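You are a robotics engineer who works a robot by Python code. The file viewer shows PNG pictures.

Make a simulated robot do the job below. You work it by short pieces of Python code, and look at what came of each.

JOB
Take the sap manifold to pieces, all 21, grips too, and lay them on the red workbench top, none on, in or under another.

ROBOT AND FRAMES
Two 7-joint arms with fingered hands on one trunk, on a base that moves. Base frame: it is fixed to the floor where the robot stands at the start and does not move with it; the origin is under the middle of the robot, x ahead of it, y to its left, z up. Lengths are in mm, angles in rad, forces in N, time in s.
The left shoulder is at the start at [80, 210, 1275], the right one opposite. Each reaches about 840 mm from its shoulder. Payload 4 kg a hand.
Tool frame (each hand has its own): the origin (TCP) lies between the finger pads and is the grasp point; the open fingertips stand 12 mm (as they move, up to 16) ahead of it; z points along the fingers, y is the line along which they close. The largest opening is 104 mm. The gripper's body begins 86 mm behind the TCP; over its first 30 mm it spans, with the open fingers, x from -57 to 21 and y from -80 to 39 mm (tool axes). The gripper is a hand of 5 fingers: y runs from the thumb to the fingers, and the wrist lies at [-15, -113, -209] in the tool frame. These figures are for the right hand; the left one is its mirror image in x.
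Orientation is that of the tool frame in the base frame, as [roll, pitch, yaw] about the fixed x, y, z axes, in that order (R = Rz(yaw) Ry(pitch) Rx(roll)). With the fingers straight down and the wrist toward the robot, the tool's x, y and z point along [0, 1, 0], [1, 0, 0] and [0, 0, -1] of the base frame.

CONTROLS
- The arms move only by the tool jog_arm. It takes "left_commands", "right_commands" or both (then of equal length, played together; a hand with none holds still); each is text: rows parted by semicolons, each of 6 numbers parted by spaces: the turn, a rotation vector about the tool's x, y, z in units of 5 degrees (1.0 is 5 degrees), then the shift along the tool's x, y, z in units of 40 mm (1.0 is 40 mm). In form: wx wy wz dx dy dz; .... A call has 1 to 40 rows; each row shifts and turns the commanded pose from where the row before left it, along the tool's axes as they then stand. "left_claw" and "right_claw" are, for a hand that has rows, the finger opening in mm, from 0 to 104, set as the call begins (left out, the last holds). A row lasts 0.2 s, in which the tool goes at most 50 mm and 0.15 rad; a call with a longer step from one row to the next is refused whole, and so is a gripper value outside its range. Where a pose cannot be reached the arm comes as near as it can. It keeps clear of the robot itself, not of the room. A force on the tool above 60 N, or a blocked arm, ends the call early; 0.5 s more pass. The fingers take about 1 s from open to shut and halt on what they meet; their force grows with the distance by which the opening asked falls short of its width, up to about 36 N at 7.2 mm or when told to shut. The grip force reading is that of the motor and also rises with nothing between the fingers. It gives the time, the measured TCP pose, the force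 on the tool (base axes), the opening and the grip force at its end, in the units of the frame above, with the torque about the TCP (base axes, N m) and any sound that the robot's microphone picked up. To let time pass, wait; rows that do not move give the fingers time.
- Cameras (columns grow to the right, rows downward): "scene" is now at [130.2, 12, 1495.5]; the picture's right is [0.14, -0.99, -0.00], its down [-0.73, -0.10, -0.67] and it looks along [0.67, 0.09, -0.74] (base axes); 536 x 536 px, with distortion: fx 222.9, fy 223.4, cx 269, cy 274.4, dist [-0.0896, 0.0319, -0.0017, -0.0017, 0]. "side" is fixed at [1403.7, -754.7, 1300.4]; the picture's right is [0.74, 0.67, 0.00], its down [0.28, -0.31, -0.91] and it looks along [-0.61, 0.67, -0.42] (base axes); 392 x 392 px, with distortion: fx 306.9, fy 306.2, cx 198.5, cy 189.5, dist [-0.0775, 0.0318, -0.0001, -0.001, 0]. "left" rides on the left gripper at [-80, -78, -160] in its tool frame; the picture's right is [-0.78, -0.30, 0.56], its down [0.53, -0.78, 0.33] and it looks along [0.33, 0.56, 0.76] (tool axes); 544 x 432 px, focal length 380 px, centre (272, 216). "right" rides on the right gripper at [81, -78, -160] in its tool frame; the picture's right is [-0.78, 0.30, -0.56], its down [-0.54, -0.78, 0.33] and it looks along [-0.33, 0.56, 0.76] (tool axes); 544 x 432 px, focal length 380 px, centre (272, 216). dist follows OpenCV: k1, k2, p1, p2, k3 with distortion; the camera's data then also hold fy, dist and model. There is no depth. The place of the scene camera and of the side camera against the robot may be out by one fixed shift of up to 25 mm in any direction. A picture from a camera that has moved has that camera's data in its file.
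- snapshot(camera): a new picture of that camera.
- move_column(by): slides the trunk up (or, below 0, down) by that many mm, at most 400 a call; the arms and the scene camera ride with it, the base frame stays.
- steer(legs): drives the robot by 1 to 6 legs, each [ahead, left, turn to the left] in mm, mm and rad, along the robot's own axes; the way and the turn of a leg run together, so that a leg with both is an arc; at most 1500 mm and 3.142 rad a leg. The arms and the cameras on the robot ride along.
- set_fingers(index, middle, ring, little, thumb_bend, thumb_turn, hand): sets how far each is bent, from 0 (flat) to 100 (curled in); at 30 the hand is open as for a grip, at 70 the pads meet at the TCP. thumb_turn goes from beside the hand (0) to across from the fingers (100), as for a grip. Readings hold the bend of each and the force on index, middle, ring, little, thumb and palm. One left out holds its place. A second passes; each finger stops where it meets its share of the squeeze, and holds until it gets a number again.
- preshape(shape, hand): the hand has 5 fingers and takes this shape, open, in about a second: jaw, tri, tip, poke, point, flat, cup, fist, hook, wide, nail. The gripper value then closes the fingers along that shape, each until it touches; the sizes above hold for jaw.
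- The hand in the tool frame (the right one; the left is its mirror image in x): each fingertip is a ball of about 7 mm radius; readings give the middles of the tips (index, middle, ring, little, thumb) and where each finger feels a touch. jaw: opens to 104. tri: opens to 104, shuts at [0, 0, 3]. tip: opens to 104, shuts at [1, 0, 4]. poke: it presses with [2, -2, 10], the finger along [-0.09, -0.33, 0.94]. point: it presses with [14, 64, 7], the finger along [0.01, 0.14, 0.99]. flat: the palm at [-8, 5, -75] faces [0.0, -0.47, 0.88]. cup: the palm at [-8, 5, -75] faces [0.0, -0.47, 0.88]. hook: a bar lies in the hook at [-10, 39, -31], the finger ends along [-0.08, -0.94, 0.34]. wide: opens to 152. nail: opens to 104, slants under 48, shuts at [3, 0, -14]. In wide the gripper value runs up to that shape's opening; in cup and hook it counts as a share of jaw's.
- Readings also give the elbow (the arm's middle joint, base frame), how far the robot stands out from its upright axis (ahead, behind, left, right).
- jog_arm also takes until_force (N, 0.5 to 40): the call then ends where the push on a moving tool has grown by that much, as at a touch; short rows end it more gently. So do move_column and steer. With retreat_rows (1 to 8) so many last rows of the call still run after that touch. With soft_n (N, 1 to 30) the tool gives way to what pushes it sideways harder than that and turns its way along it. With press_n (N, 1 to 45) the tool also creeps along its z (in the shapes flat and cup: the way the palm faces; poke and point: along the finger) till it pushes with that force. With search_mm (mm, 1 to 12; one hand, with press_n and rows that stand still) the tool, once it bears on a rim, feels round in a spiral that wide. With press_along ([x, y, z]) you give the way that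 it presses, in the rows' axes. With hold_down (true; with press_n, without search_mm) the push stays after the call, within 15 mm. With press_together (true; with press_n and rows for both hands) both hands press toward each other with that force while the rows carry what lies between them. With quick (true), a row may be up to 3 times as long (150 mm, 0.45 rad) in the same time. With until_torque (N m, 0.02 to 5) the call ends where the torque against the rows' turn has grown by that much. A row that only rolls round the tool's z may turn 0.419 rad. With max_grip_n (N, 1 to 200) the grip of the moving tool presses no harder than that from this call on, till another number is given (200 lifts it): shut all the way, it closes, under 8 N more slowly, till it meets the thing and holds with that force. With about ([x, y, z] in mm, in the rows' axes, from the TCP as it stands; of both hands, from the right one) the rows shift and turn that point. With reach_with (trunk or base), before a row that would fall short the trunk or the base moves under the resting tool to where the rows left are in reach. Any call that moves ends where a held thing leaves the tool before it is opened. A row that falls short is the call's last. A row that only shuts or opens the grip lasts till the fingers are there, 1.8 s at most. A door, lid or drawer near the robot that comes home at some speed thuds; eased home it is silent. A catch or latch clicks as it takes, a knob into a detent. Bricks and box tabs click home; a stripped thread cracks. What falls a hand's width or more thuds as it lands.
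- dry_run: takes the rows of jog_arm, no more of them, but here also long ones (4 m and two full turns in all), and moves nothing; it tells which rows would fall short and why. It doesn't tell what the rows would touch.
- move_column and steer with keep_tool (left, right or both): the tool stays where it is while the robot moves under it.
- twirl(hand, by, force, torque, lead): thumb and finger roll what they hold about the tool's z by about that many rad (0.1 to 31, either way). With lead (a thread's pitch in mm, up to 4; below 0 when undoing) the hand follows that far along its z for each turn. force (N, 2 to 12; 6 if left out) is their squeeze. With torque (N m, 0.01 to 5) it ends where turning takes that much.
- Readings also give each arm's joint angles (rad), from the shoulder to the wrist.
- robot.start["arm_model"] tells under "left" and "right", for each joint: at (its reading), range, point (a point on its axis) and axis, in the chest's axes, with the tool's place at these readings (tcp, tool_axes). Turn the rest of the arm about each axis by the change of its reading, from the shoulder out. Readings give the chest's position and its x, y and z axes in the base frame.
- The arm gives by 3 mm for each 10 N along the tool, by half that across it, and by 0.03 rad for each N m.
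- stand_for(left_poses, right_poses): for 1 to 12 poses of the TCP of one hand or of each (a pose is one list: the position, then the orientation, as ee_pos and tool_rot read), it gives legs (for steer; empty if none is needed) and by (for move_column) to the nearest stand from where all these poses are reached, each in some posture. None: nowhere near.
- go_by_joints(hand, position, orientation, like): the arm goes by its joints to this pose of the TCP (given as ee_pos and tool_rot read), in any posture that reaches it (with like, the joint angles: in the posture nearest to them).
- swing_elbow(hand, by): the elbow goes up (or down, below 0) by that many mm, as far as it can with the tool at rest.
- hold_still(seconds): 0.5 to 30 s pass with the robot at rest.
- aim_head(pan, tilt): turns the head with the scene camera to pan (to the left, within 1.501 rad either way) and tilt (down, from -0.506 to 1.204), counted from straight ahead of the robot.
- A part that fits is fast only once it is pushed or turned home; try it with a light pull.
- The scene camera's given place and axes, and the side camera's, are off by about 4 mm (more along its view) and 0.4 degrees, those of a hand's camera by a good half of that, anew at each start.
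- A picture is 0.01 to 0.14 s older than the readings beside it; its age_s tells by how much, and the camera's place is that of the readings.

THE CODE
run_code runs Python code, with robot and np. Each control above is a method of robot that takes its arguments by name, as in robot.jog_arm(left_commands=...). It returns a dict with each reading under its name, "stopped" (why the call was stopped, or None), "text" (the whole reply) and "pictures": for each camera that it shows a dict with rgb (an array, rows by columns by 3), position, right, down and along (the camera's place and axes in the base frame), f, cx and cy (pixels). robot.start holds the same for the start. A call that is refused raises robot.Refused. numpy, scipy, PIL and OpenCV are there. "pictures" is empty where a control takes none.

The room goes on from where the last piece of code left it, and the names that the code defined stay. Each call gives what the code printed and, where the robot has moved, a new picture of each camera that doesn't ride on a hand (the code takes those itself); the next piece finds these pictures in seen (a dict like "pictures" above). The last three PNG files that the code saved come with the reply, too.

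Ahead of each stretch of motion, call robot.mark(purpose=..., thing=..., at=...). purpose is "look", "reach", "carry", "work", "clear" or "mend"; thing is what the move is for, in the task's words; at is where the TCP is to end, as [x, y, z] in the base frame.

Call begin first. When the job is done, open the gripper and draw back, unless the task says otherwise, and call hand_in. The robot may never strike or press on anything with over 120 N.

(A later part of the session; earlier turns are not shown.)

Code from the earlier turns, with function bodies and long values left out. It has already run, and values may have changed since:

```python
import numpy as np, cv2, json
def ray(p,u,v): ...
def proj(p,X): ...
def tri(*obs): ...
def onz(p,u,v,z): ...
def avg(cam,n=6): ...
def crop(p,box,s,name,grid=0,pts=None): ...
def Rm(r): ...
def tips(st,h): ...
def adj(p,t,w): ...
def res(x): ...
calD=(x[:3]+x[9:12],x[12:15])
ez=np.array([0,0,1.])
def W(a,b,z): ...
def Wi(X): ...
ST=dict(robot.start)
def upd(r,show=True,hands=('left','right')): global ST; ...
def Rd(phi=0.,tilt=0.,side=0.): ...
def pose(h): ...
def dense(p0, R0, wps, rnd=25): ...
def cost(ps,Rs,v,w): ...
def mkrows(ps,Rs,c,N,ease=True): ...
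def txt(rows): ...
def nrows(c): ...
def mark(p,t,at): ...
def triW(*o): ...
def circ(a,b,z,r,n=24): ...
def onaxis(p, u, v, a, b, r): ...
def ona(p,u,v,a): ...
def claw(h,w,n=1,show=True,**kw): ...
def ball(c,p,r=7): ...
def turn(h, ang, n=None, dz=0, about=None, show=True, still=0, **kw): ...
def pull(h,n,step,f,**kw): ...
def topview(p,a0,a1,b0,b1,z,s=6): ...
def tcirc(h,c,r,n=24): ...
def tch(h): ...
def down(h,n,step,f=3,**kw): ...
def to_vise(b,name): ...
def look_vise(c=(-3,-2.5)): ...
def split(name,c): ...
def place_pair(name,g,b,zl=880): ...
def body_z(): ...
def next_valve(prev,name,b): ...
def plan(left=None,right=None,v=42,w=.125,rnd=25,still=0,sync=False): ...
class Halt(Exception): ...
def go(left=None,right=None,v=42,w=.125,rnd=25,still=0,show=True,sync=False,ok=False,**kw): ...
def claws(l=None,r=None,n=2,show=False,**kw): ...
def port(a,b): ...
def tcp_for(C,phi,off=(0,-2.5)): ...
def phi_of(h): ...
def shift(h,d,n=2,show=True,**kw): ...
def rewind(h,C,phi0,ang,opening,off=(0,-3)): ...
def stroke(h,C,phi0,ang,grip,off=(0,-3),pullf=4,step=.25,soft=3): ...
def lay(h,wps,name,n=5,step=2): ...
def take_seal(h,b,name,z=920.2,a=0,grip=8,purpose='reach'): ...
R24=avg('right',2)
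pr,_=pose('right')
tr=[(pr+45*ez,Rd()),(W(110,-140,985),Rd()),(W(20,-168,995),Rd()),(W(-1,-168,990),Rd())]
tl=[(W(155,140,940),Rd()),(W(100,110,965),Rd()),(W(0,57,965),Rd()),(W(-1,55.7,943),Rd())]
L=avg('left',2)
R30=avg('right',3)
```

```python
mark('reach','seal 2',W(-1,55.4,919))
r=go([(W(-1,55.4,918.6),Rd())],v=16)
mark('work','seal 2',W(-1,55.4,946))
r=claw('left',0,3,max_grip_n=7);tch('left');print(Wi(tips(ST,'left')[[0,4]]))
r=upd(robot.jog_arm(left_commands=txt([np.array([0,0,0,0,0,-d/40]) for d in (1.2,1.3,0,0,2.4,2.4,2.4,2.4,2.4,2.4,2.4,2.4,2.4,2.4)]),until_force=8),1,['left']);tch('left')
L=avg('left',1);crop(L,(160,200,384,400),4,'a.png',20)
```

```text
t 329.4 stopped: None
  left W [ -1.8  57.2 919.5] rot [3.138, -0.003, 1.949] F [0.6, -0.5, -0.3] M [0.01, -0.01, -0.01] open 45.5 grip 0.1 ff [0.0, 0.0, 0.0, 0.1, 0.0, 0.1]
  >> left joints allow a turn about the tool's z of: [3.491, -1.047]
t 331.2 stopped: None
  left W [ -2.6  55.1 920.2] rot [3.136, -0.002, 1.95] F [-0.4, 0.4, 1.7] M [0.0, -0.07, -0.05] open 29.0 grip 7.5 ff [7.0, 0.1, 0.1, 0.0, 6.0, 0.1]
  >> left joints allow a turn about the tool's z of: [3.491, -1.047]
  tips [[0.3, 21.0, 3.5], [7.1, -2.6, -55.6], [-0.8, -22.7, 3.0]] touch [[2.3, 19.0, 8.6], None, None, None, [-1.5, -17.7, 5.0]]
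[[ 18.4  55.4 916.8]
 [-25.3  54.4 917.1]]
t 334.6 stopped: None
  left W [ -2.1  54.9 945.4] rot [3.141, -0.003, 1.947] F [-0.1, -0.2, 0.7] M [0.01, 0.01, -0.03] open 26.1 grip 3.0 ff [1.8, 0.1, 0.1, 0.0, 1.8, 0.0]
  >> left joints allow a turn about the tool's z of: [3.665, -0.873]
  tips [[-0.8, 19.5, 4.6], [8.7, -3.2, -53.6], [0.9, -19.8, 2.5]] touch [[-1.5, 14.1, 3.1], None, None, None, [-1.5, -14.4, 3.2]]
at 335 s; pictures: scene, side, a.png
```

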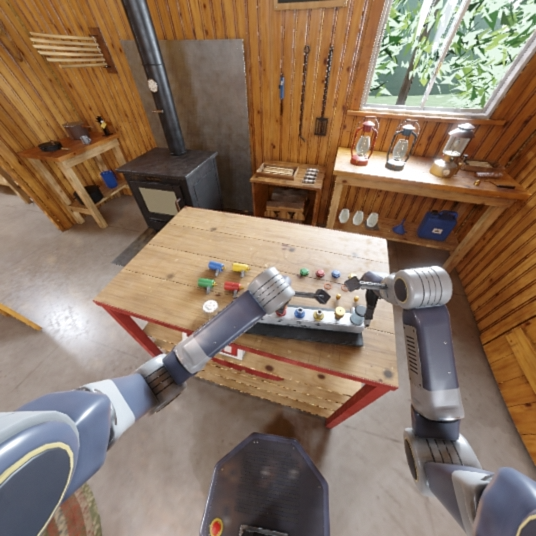

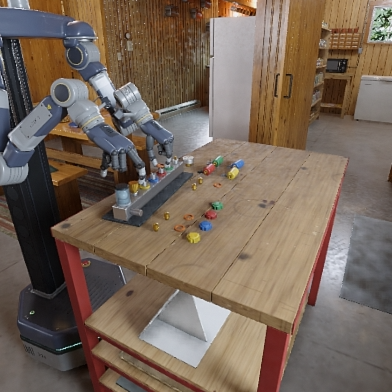

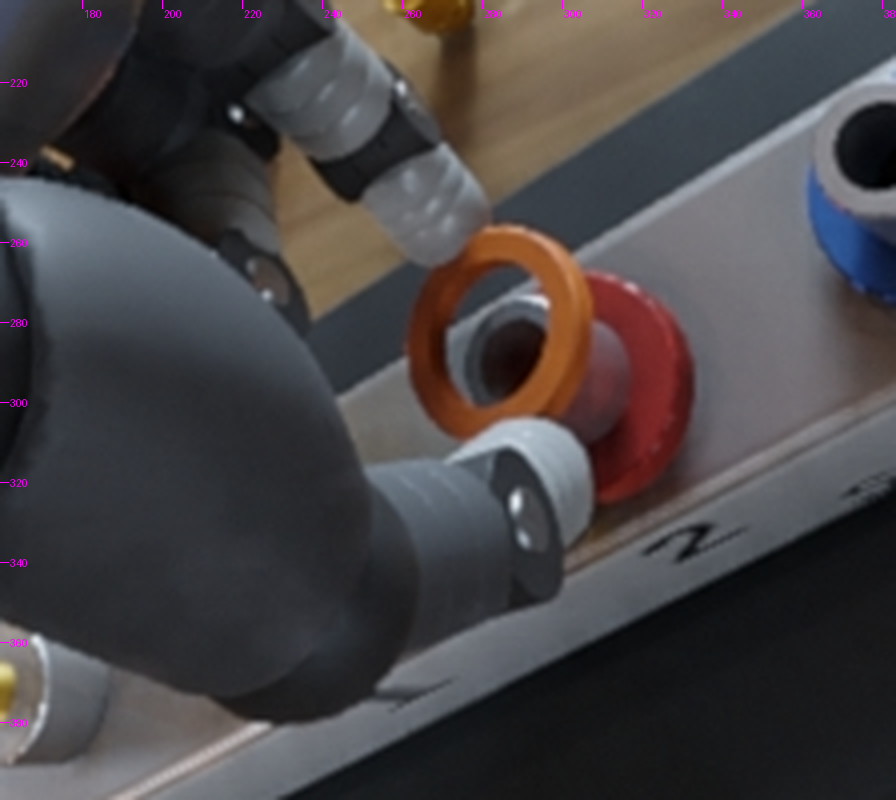

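```python
r=lay('left',[(W(30,60,958),Rd()),(W(120,72,950),Rd()),(W(170,75,910),Rd()),(W(170,75,878),Rd())],'seal 2')
pl,_=pose('left')
mark('clear','seal 2',pl+60*ez)
claws(l=44)
mark('reach','float jar',W(0,-167.5,950))
r=go([(pl+50*ez,Rd()),(W(140,150,990),Rd())],[(W(0,-167.5,970),Rd()),(W(0,-167.5,950),Rd())],right_claw=56,v=35)
mark('work','float jar',W(0,-167.5,990))
r=claw('right',0,3,max_grip_n=16);tch('right')
r=pull('right',10,4,9)
R=avg('right',2);crop(R,(130,180,380,420),4,'a.png',20)
D21=adj(avg('side',4),*calD);crop(D21,(95,150,165,230),12,'c.png',10)
```

```text
t 339.0 stopped: stopped in row 5 (left hand): the force on the tool changed by as much as was asked; the commanded pose now lies on the row's line, as far along as the tool got
  left W [170.4  75.7 872.5] rot [-3.138, 0.007, 1.956] F [-0.7, 0.7, -0.3] M [0.0, 0.0, -0.02] open 26.5 grip 4.8 ff [2.9, 0.0, 0.1, 0.0, 2.9, 0.1]
  >> left joints allow a turn about the tool's z of: [1.222, -0.873]
  >> stopped in row 5 (left hand): the force on the tool changed by as much as was asked; the commanded pose now lies on the row's line, as far along as the tool got
  tips [[0.1, 17.4, 3.6], [7.8, -2.9, -55.4], [-0.4, -21.1, 2.0]] touch [[-1.7, 12.7, 2.7], None, None, None, [-3.2, -14.6, 1.6]]
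t 342.7 stopped: None
  left W [140.1 151.2 990.2] rot [3.14, -0.002, 1.95] F [-0.7, -0.7, 0.3] M [0.0, 0.02, -0.02] open 43.4 grip 0.0 ff [0.0, 0.1, 0.0, 0.1, 0.0, 0.0]
  right W [  -0.2 -167.6  949.3] rot [3.142, -0.004, 1.953] F [-0.1, 0.0, 0.3] M [-0.04, 0.02, 0.0] open 56.2 grip 0.0 ff [0.0, 0.1, 0.0, 0.0, 0.0, 0.0]
  >> left joints allow a turn about the tool's z of: [1.745, -1.571]
  >> right joints allow a turn about the tool's z of: [1.222, -3.491]
t 344.8 stopped: None
  right W [  -0.2 -167.1  949.3] rot [3.142, -0.004, 1.951] F [1.6, 0.4, 0.6] M [-0.03, 0.02, 0.0] open 28.6 grip 11.4 ff [5.3, 6.7, 0.0, 0.0, 10.4, 0.0]
  >> right joints allow a turn about the tool's z of: [1.222, -3.491]
  tips [[8.0, 17.4, 4.0], [-8.9, 17.5, 4.2], [0.1, -26.1, 2.7]] touch [[6.7, 13.2, 4.6], [-8.3, 14.3, 4.2], None, None, [-1.2, -21.5, 2.9]]
t 347.2 stopped: None
  right W [  -0.5 -168.3  989.9] rot [3.14, -0.004, 1.953] F [-1.2, -0.4, -0.3] M [0.0, -0.02, 0.03] open 26.3 grip 10.5 ff [5.0, 5.8, 0.0, 0.0, 10.3, 0.0]
  >> right joints allow a turn about the tool's z of: [3.316, -3.491]
  >> heard: pop
  tips [[9.7, 17.1, 3.6], [-8.9, 17.5, 4.2], [0.1, -26.7, 2.5]] touch [[7.0, 12.7, 4.4], [-6.9, 14.0, 4.1], None, None, [-0.8, -22.5, 3.2]]
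at 347 s; pictures: scene, side, a.png, c.png
```

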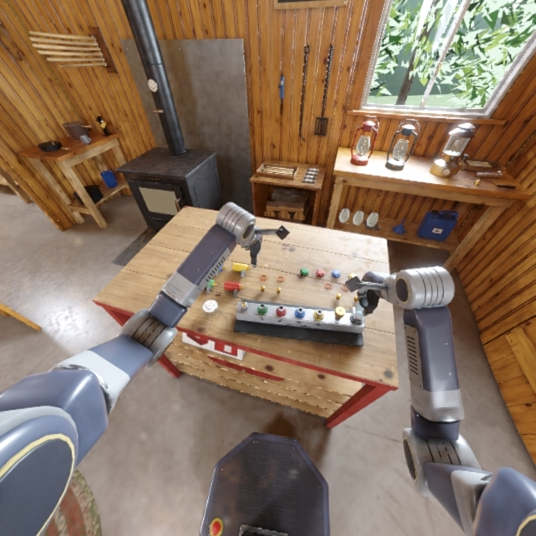

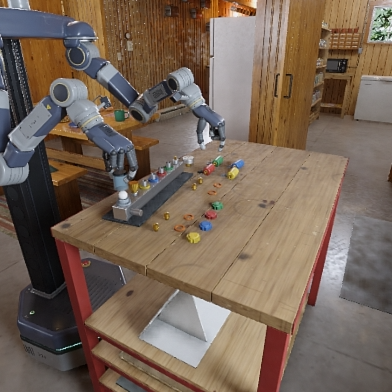

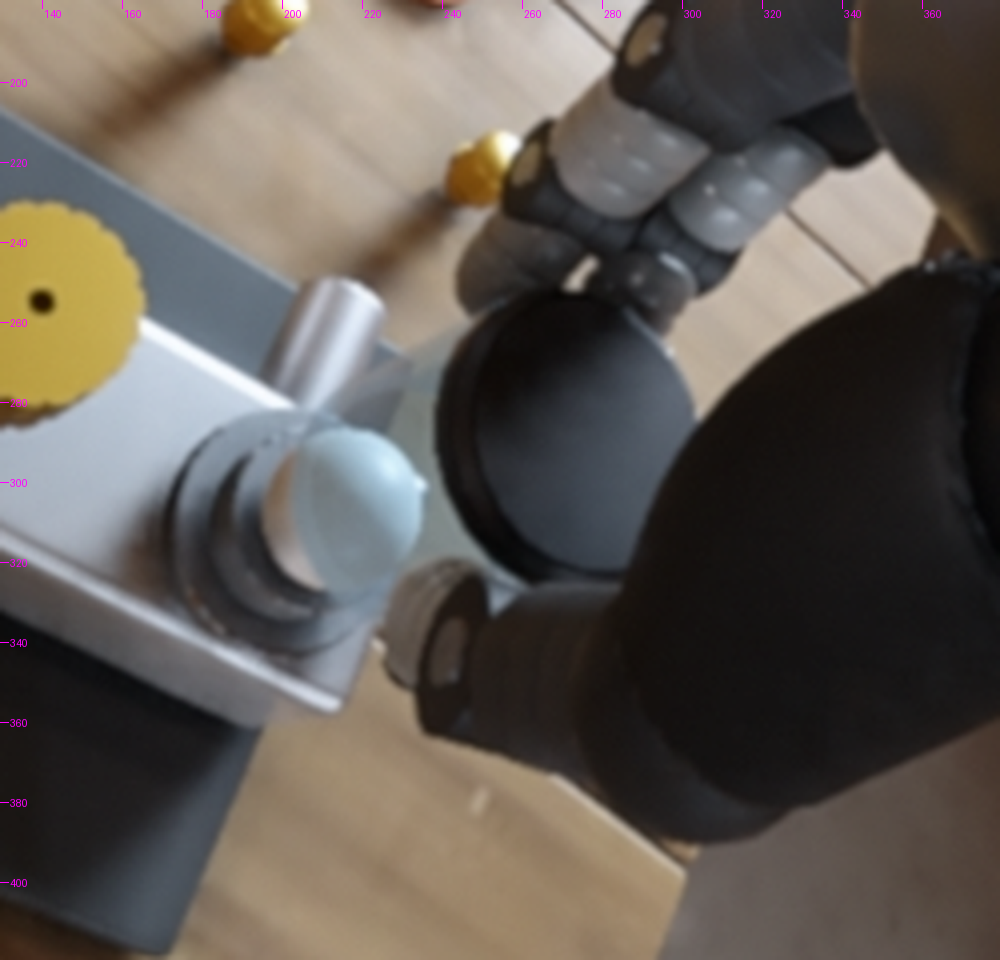

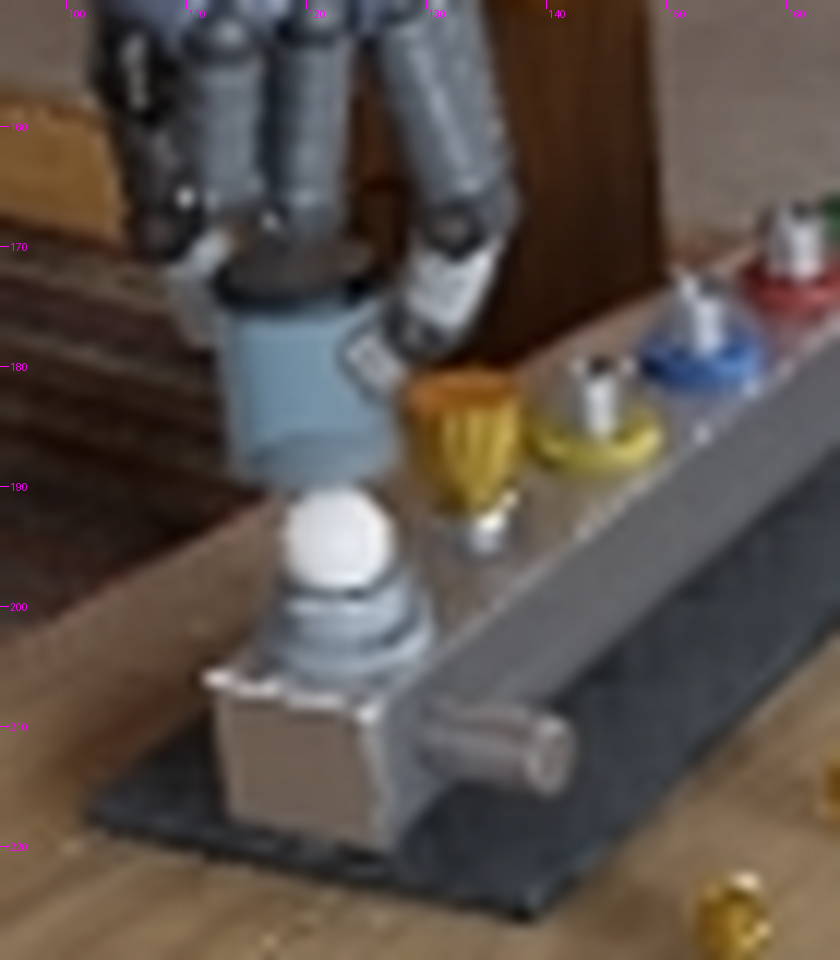

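```python
r=lay('right',[(W(8,-172,1000),Rd()),(W(70,-225,985),Rd()),(W(110,-255,940),Rd()),(W(110,-255,904),Rd())],'float jar',n=8,step=2)
R=avg('right',1);crop(R,(130,180,380,420),3,'a.png',20)
D21=adj(avg('side',4),*calD);crop(D21,(95,170,185,260),10,'c.png',10)
```

```text
t 350.8 stopped: stopped in row 8 (right hand): the force on the tool changed by as much as was asked; the commanded pose now lies on the row's line, as far along as the tool got
  right W [ 109.4 -253.8  892.7] rot [3.14, 0.004, 1.953] F [-0.7, 0.4, 0.3] M [-0.01, -0.04, 0.02] open 27.5 grip 14.4 ff [6.5, 6.7, 0.0, 0.0, 12.8, 0.1]
  >> right joints allow a turn about the tool's z of: [2.094, -1.396]
  >> stopped in row 8 (right hand): the force on the tool changed by as much as was asked; the commanded pose now lies on the row's line, as far along as the tool got
  tips [[9.7, 17.1, 3.6], [-8.9, 17.5, 4.2], [0.4, -25.9, 2.9]] touch [[6.7, 12.8, 3.7], [-7.7, 14.0, 4.4], None, None, [-1.6, -21.2, 3.2]]
at 351 s; pictures: scene, side, a.png, c.png
```

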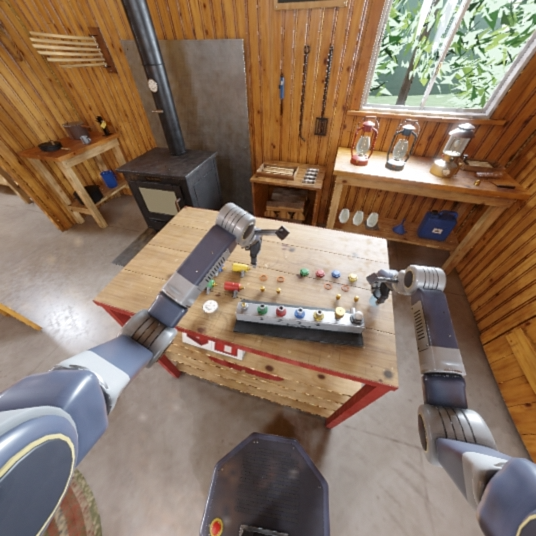

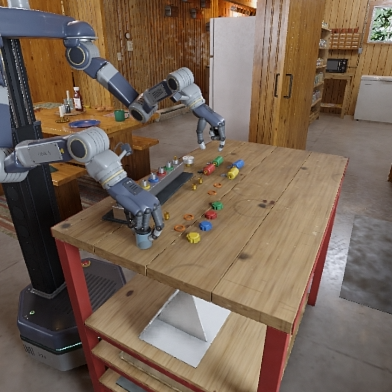

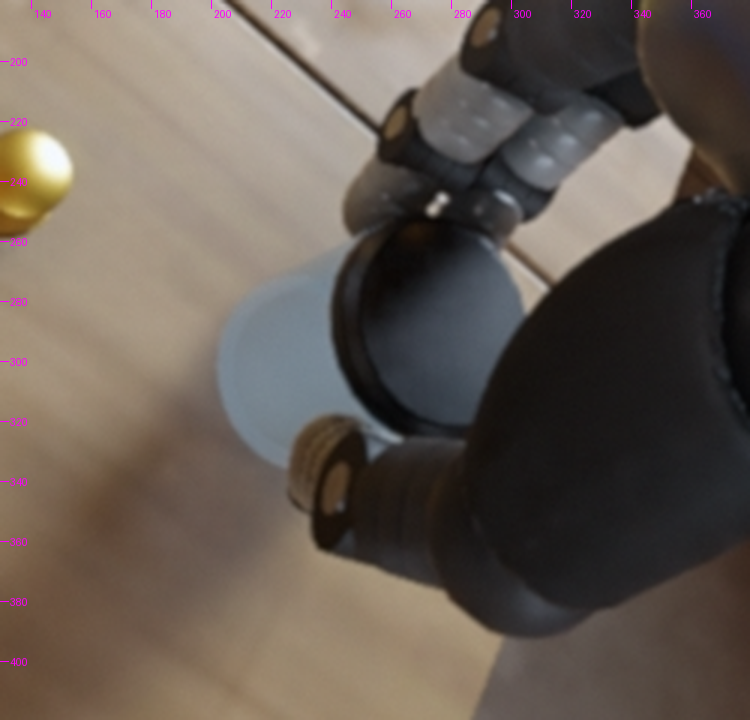

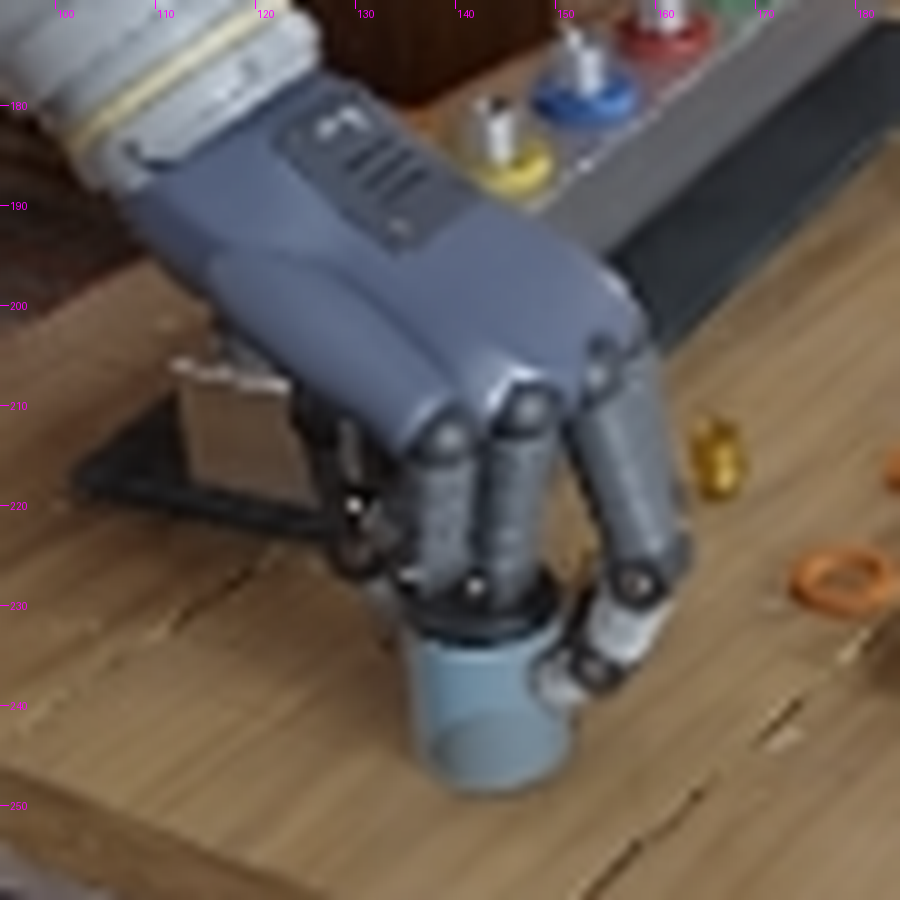

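```python
pr,_=pose('right')
mark('clear','float jar',pr+50*ez)
claws(r=56)
mark('reach','float ball',W(0,-167.5,937))
r=go(right=[(pr+50*ez,Rd()),(W(55,-205,982),Rd()),(W(0,-167.5,980),Rd()),(W(0,-167.5,965),Rd())],right_claw=44)
R31=avg('right',3);D31=adj(avg('side',4),*calD)
print('ball',triW((R,215,307),(D31,122.7,194.3)))
crop(R31,(150,220,330,400),5,'a.png',10)
crop(D31,(95,170,185,260),10,'c.png',10)
```

```text
t 354.2 stopped: None
  right W [   0.7 -167.8  966.3] rot [-3.138, -0.002, 1.95] F [0.2, 0.5, -0.7] M [0.04, -0.03, -0.03] open 44.0 grip 0.1 ff [0.0, 0.0, 0.1, 0.0, 0.1, 0.0]
  >> right joints allow a turn about the tool's z of: [1.047, -3.491]
ball (array([  50.1, -215.8,  966.4]), [13.9, 13.9])
at 354 s; pictures: scene, side, a.png, c.png
```

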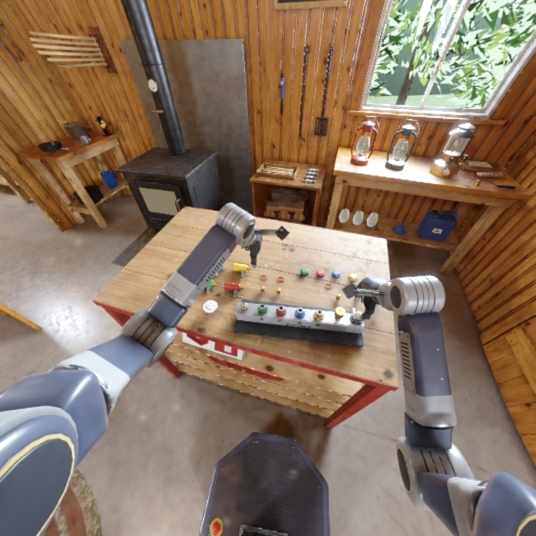

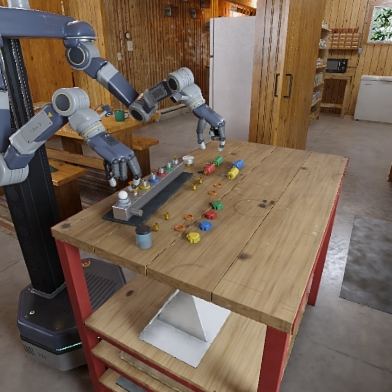

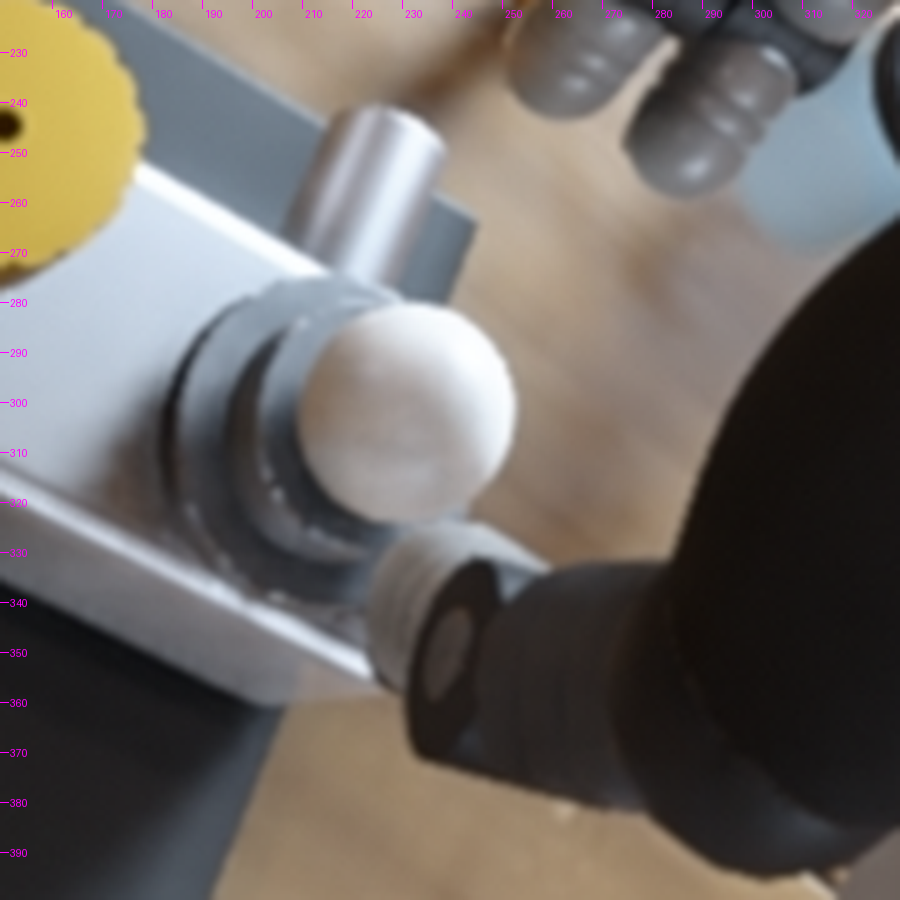

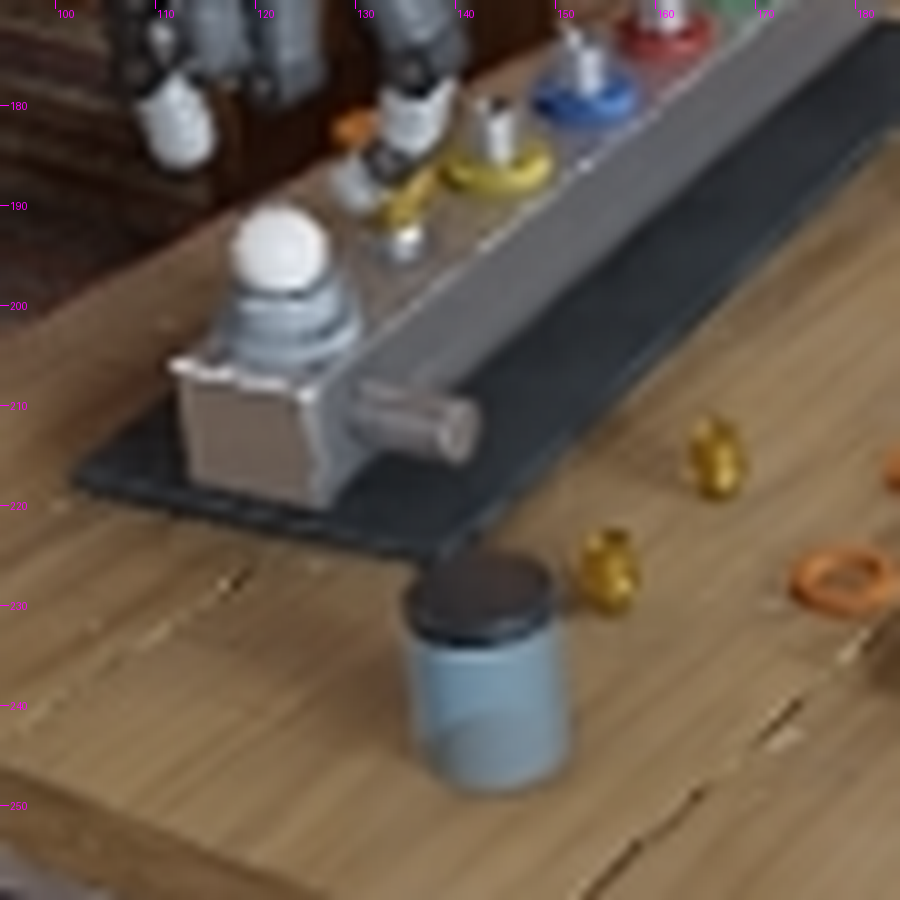

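```python
B,e=triW((R31,230.5,301.5),(D31,122,194));print(B,e)
zb=float(np.clip(B[2],931,937))
mark('reach','float ball',W(0,-167.8,zb+3))
r=go(right=[(W(0,-167.8,zb+3),Rd())],v=18)
mark('work','float ball',W(0,-167.8,zb+28))
r=claw('right',0,4,max_grip_n=6);tch('right')
r=pull('right',6,4,6)
R=avg('right',3);crop(R,(150,220,330,400),5,'a.png',10)
D21=adj(avg('side',4),*calD);crop(D21,(95,165,165,230),12,'c.png',10)
```

```text
[  -2.8 -167.5  934.2] [0.9, 0.9]
t 355.0 stopped: None
  right W [   1.  -168.3  935.9] rot [3.14, 0.005, 1.949] F [0.6, 0.7, 0.6] M [-0.05, -0.03, -0.01] open 44.0 grip 0.0 ff [0.0, 0.1, 0.1, 0.0, 0.1, 0.1]
  >> right joints allow a turn about the tool's z of: [1.222, -3.491]
t 357.4 stopped: None
  right W [   1.4 -168.1  936. ] rot [3.138, 0.005, 1.949] F [0.2, 0.2, -0.3] M [0.0, -0.03, 0.02] open 18.5 grip 4.4 ff [1.9, 2.4, 0.0, 0.1, 3.1, 0.0]
  >> right joints allow a turn about the tool's z of: [1.222, -3.491]
  tips [[8.9, 10.0, 4.2], [-8.9, 12.6, 4.6], [-0.2, -21.6, 2.3]] touch [[6.3, 5.8, 2.4], [-4.8, 8.0, 8.5], None, None, [-0.4, -16.4, 1.8]]
t 359.1 stopped: None
  right W [   0.2 -168.8  959.9] rot [3.14, 0.006, 1.949] F [-0.5, 0.1, -0.1] M [0.04, 0.02, 0.02] open 16.5 grip 5.9 ff [2.1, 2.3, 0.0, 0.1, 4.5, 0.0]
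  >> right joints allow a turn about the tool's z of: [3.316, -3.491]
  tips [[8.9, 10.0, 4.2], [-9.5, 10.9, 3.1], [-0.3, -22.1, 2.8]] touch [[6.0, 6.2, 3.0], [-7.0, 5.8, 2.9], None, None, [-1.3, -15.7, 2.6]]
at 359 s; pictures: scene, side, a.png, c.png
```

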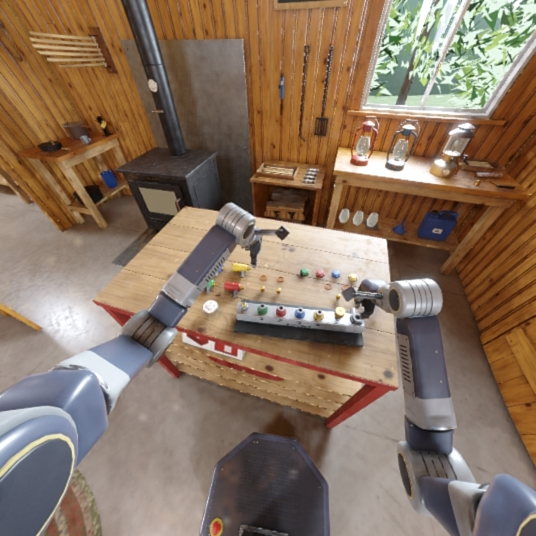

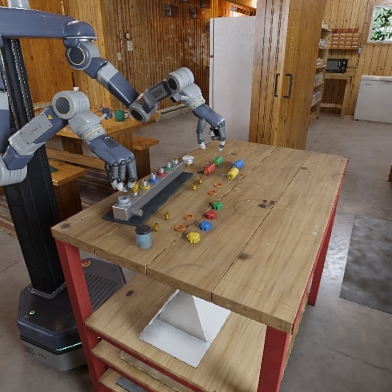

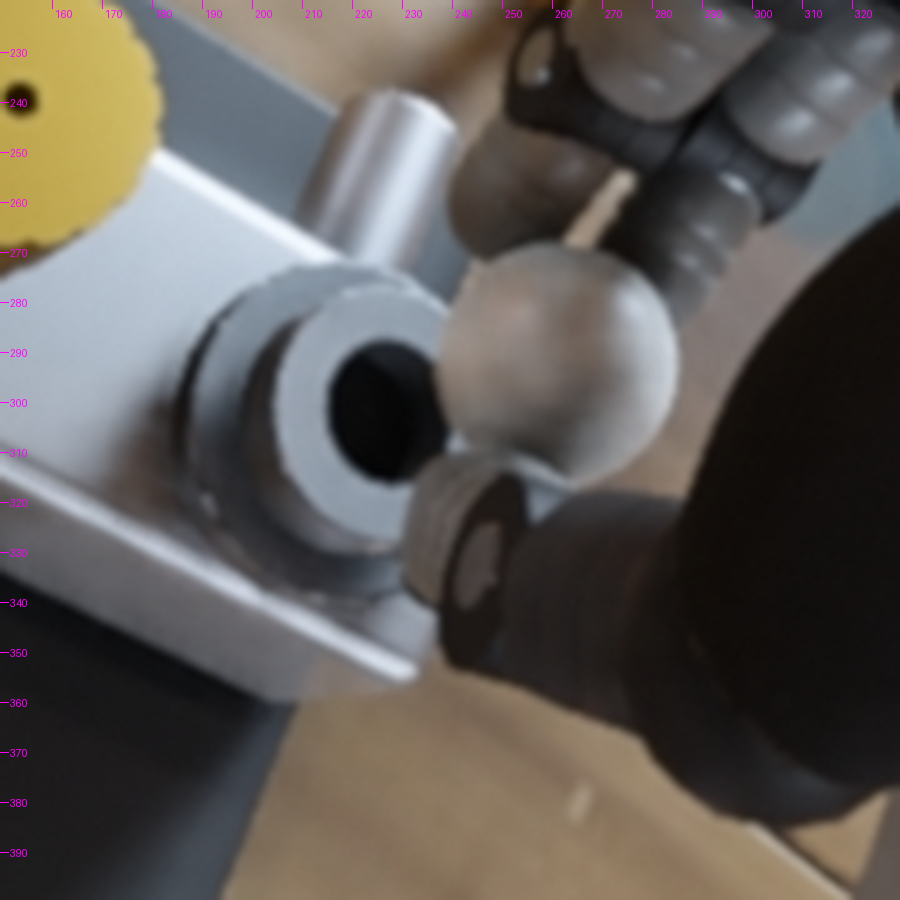

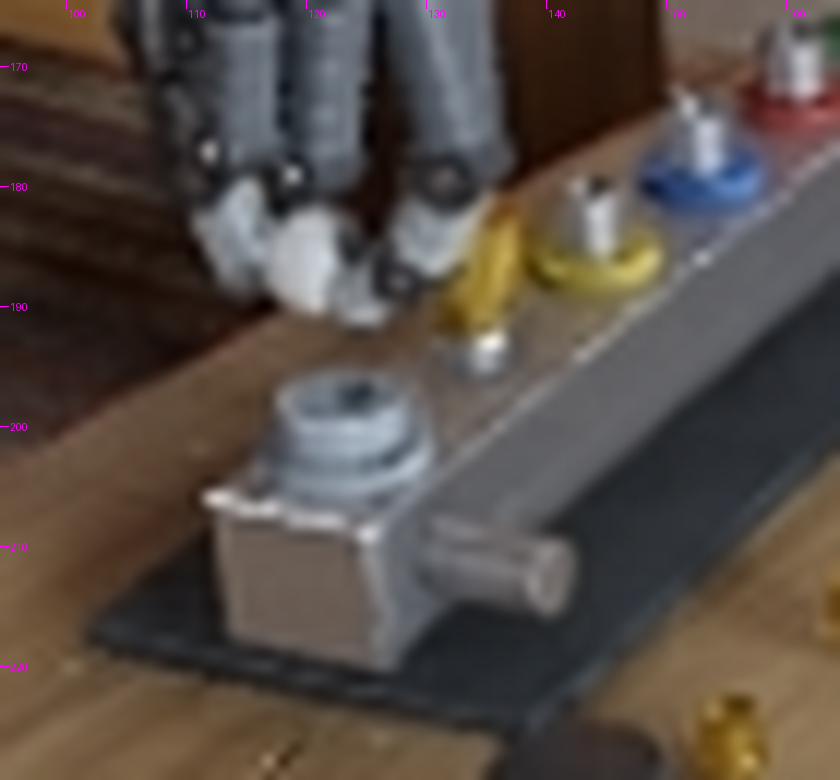

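```python
mark('carry','float ball',W(125,-30,875))
tr=[(W(25,-163,968),Rd()),(W(85,-110,965),Rd()),(W(125,-30,925),Rd()),(W(125,-30,882),Rd())]
tl=[(W(130,175,1000),Rd()),(W(100,250,1025),Rd()),(W(60,320,1050),Rd()),(W(50,335,1055),Rd())]
r=go(tl,tr,sync=True)
r=down('right',8,1.3,f=1.5);tch('right')
R=avg('right',1);crop(R,(150,200,350,400),4,'a.png',10)
```

```text
t 361.7 stopped: None
  left W [  50.9  333.9 1053. ] rot [3.14, -0.002, 1.95] F [-0.1, -0.1, 0.2] M [0.0, 0.0, 0.02] open 43.4 grip 0.1 ff [0.0, 0.1, 0.1, 0.0, 0.0, 0.1]
  right W [125.7 -30.4 882.3] rot [3.14, -0.002, 1.951] F [0.3, -0.2, -0.2] M [0.01, 0.05, -0.03] open 15.1 grip 5.9 ff [2.4, 2.6, 0.0, 0.1, 4.8, 0.1]
  >> left joints allow a turn about the tool's z of: [2.269, -1.047]
  >> right joints allow a turn about the tool's z of: [1.396, -1.571]
t 364.4 stopped: stopped in row 8 (right hand): the force on the tool changed by as much as was asked; the commanded pose now lies on the row's line, as far along as the tool got
  right W [124.6 -30.1 873.3] rot [3.14, -0.002, 1.951] F [-0.2, -0.1, 0.8] M [0.03, -0.01, 0.01] open 15.1 grip 6.1 ff [3.0, 2.4, 0.1, 0.0, 5.1, 0.1]
  >> right joints allow a turn about the tool's z of: [1.396, -1.571]
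  >> stopped in row 8 (right hand): the force on the tool changed by as much as was asked; the commanded pose now lies on the row's line, as far along as the tool got
  tips [[8.9, 10.0, 4.2], [-9.2, 11.8, 4.9], [-1.7, -20.4, 2.5]] touch [[5.3, 6.6, 3.2], [-7.0, 6.9, 4.5], None, None, [-0.4, -14.6, 1.6]]
at 364 s; pictures: scene, side, a.png
```

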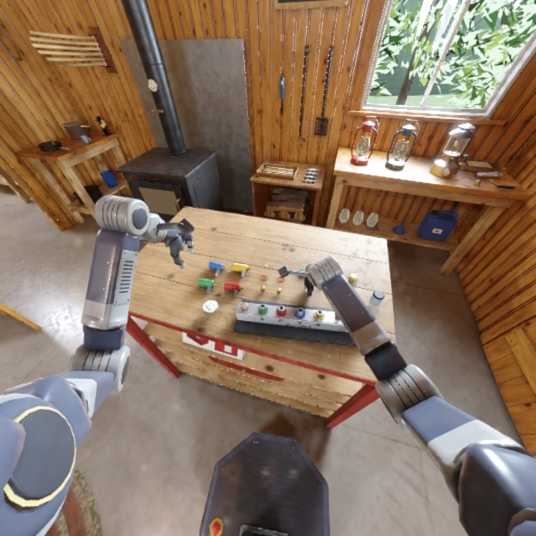

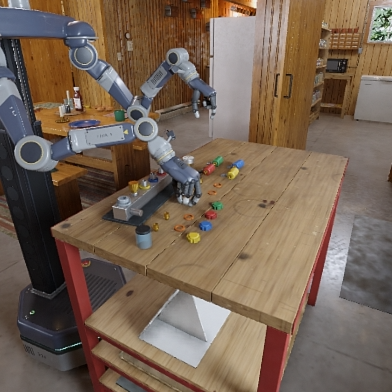

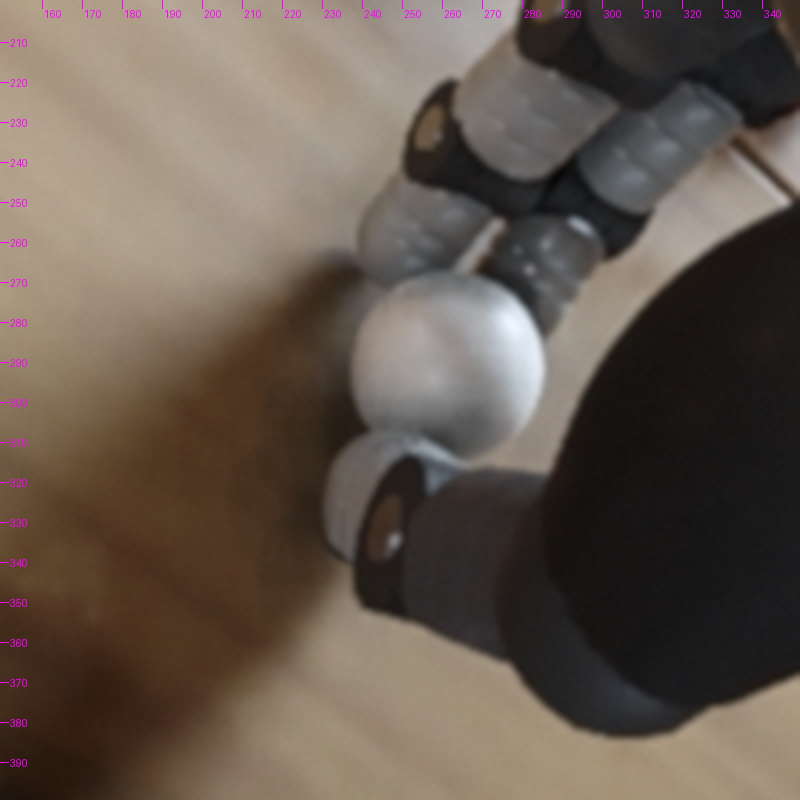

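```python
mark('clear','float ball',pose('right')[0])
claws(r=28,n=4,show=True)
a=avg('right',1);crop(a,(150,200,350,400),4,'a.png',10)
import time;time.sleep(1.0)
b=avg('right',1);crop(b,(150,200,350,400),4,'b.png',10)
```

```text
t 366.3 stopped: None
  left W [  50.9  333.8 1052.9] rot [3.14, -0.002, 1.95] F [0.0, 0.1, 0.8] M [0.03, -0.01, 0.01] open 43.4 grip 0.1 ff [0.1, 0.0, 0.0, 0.1, 0.0, 0.1]
  right W [124.7 -29.9 873.3] rot [3.14, -0.002, 1.951] F [-0.2, -0.5, 0.2] M [0.0, -0.02, 0.01] open 28.3 grip 0.0 ff [0.0, 0.1, 0.0, 0.0, 0.1, 0.0]
  >> right joints allow a turn about the tool's z of: [1.396, -1.571]
at 366 s; pictures: scene, side, a.png, b.png
```

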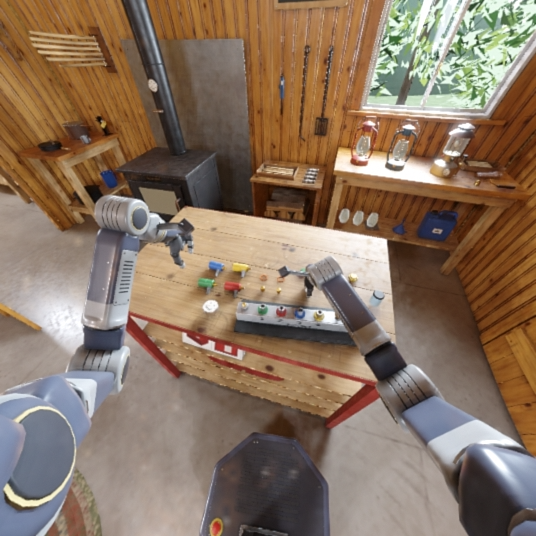

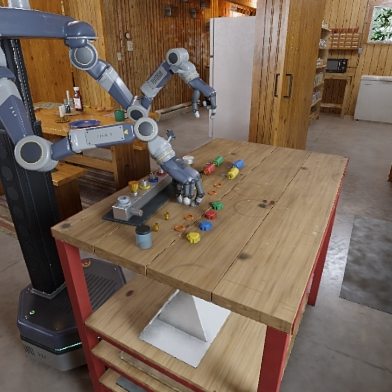

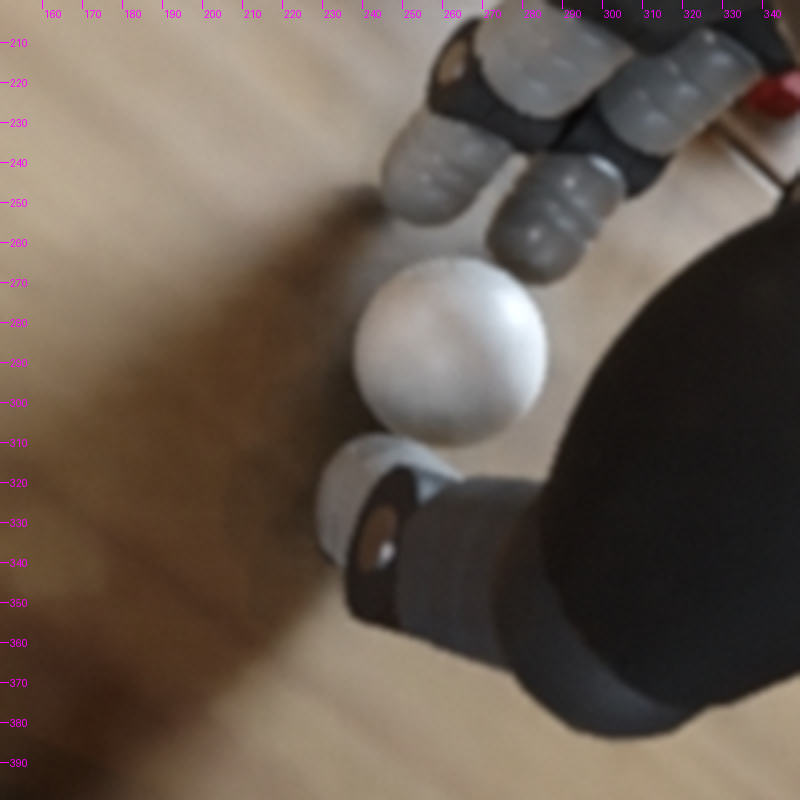

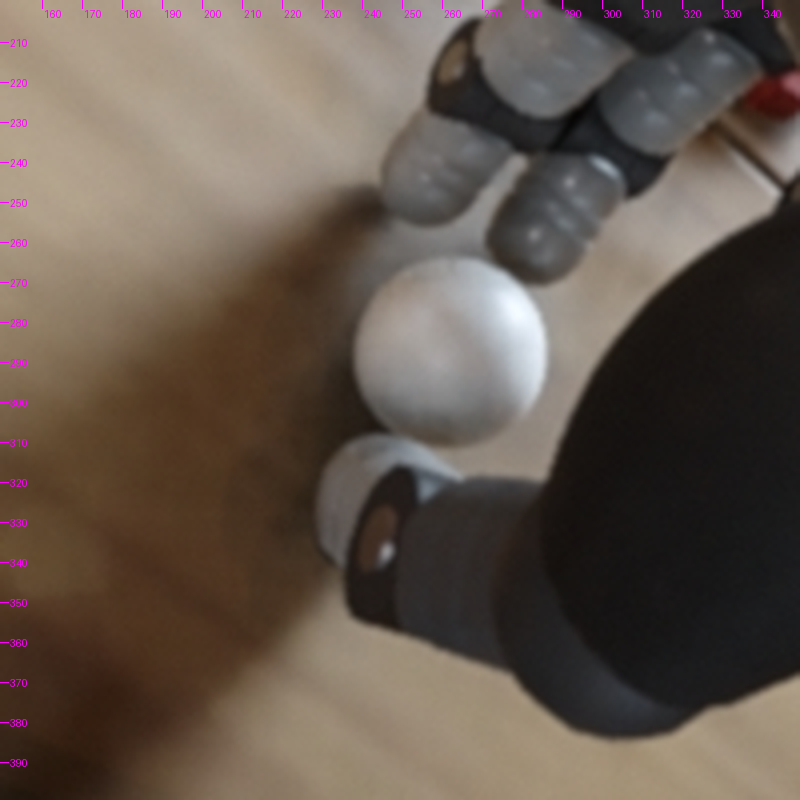

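```python
pr,_=pose('right')
BC=W(-2.7,-112.6,940)
tr=[(pr+1*ez,Rd()),(pr+55*ez,Rd()),(W(60,-70,978),Rd(-.25)),(tcp_for(BC,-.6,(0,-3))+38*ez,Rd(-.6)),(tcp_for(BC,-.6,(0,-3))+22*ez,Rd(-.6))]
test=tr+[(BC,Rd(-.6)),(BC,Rd(1)),(BC,Rd(2.4))]
print(robot.dry_run(**plan(right=test,w=.3,v=100))['text'].split('\n')[0])
mark('clear','float ball',pr+55*ez)
claws(r=42,n=1)
mark('reach','brass cap',BC)
r=go(right=tr)
R32=avg('right',2);crop(R32,(130,180,380,420),4,'a.png',20,circ(-2.7,-112.6,947,13))
```

```text
every row is in reach
t 369.1 stopped: None
  right W [  -0.6 -114.5  960.9] rot [-3.139, -0.002, 1.354] F [-0.3, 0.5, -0.3] M [0.0, 0.0, 0.0] open 41.0 grip 0.1 ff [0.0, 0.0, 0.0, 0.0, 0.0, 0.0]
  >> right joints allow a turn about the tool's z of: [0.349, -4.189]
at 369 s; pictures: scene, side, a.png
```

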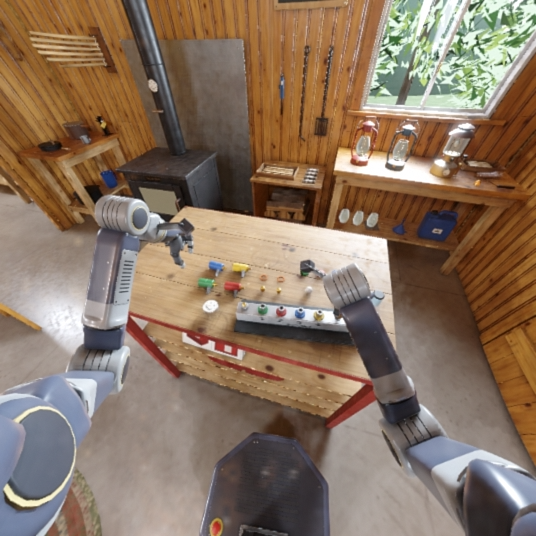

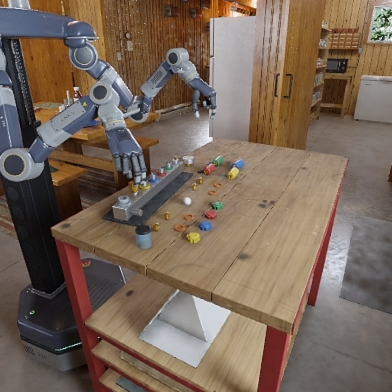

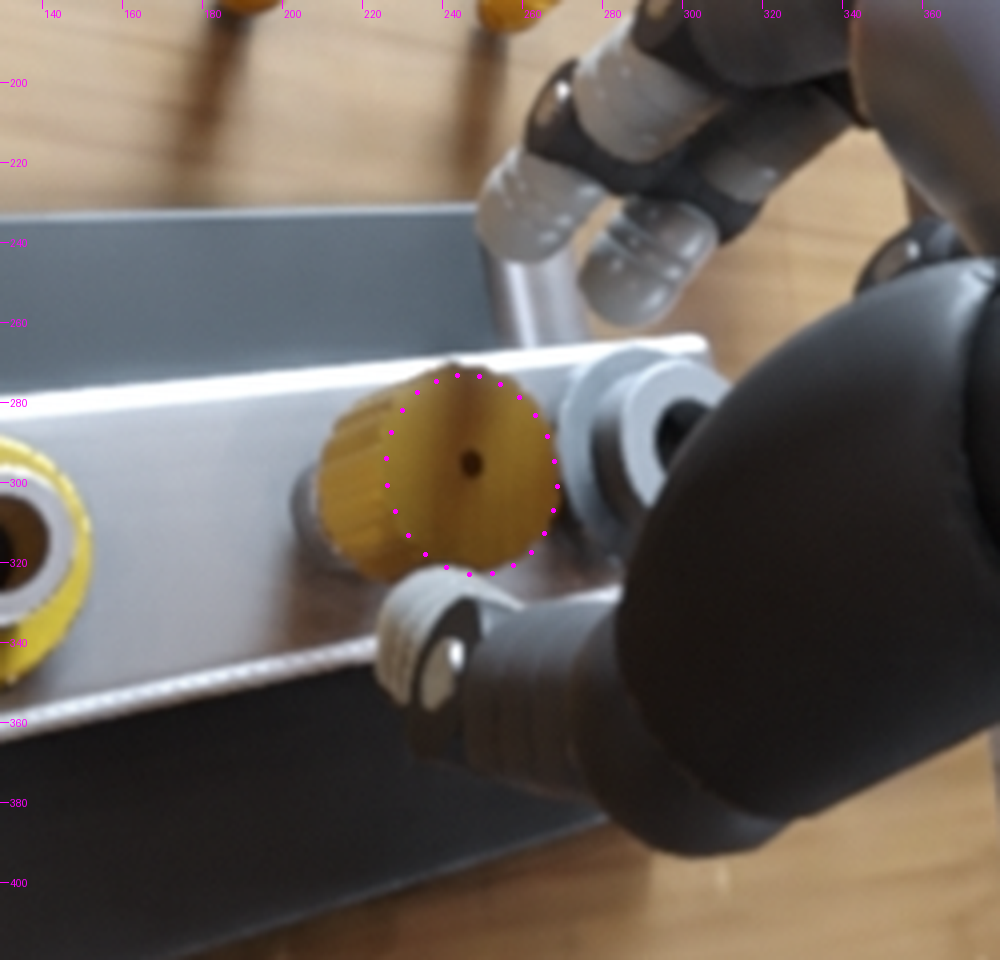

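```python
BC=W(-2.2,-112.4,939.5)
r=go(right=[(tcp_for(BC,-.6,(0,-3)),Rd(-.6))],v=18,show=False)
mark('work','brass cap',BC+3*ez)
r=claw('right',0,5,max_grip_n=30);tch('right')
Ra=avg('right',2)
r=turn('right',1.0,n=9,about=[0,-3,0],until_torque=.6);tch('right')
Rb=avg('right',2)
crop(Ra,(190,220,330,360),6,'a.png',20);crop(Rb,(190,220,330,360),6,'b.png',20)
```

```text
t 372.2 stopped: None
  right W [   1.6 -112.6  939.8] rot [-3.138, -0.002, 1.356] F [-1.1, 2.5, 0.4] M [0.01, -0.06, 0.05] open 13.5 grip 23.6 ff [18.5, 19.1, 0.0, 0.0, 18.9, 0.0]
  >> right joints allow a turn about the tool's z of: [0.524, -4.189]
  tips [[9.4, 7.8, 4.1], [-7.9, 13.1, 4.1], [-1.1, -22.6, 1.9]] touch [[7.4, 5.5, 3.7], [-6.3, 9.5, 4.1], None, None, [0.0, -17.0, 2.0]]
t 374.7 stopped: None
  right W [   0.5 -107.8  939.3] rot [-3.14, 0.002, 2.349] F [-4.3, 5.3, -0.8] M [-0.02, -0.08, -0.31] open 11.8 grip 30.6 ff [12.3, 25.9, 0.0, 0.0, 35.0, 0.0]
  >> right joints allow a turn about the tool's z of: [1.571, -3.142]
  tips [[9.3, 6.9, 2.9], [-11.2, 10.3, 3.3], [9.1, -16.5, 2.2]] touch [[5.9, 3.5, 3.3], [-9.4, 6.7, 2.8], None, None, [5.9, -15.0, 2.4]]
at 375 s; pictures: scene, side, a.png, b.png
```

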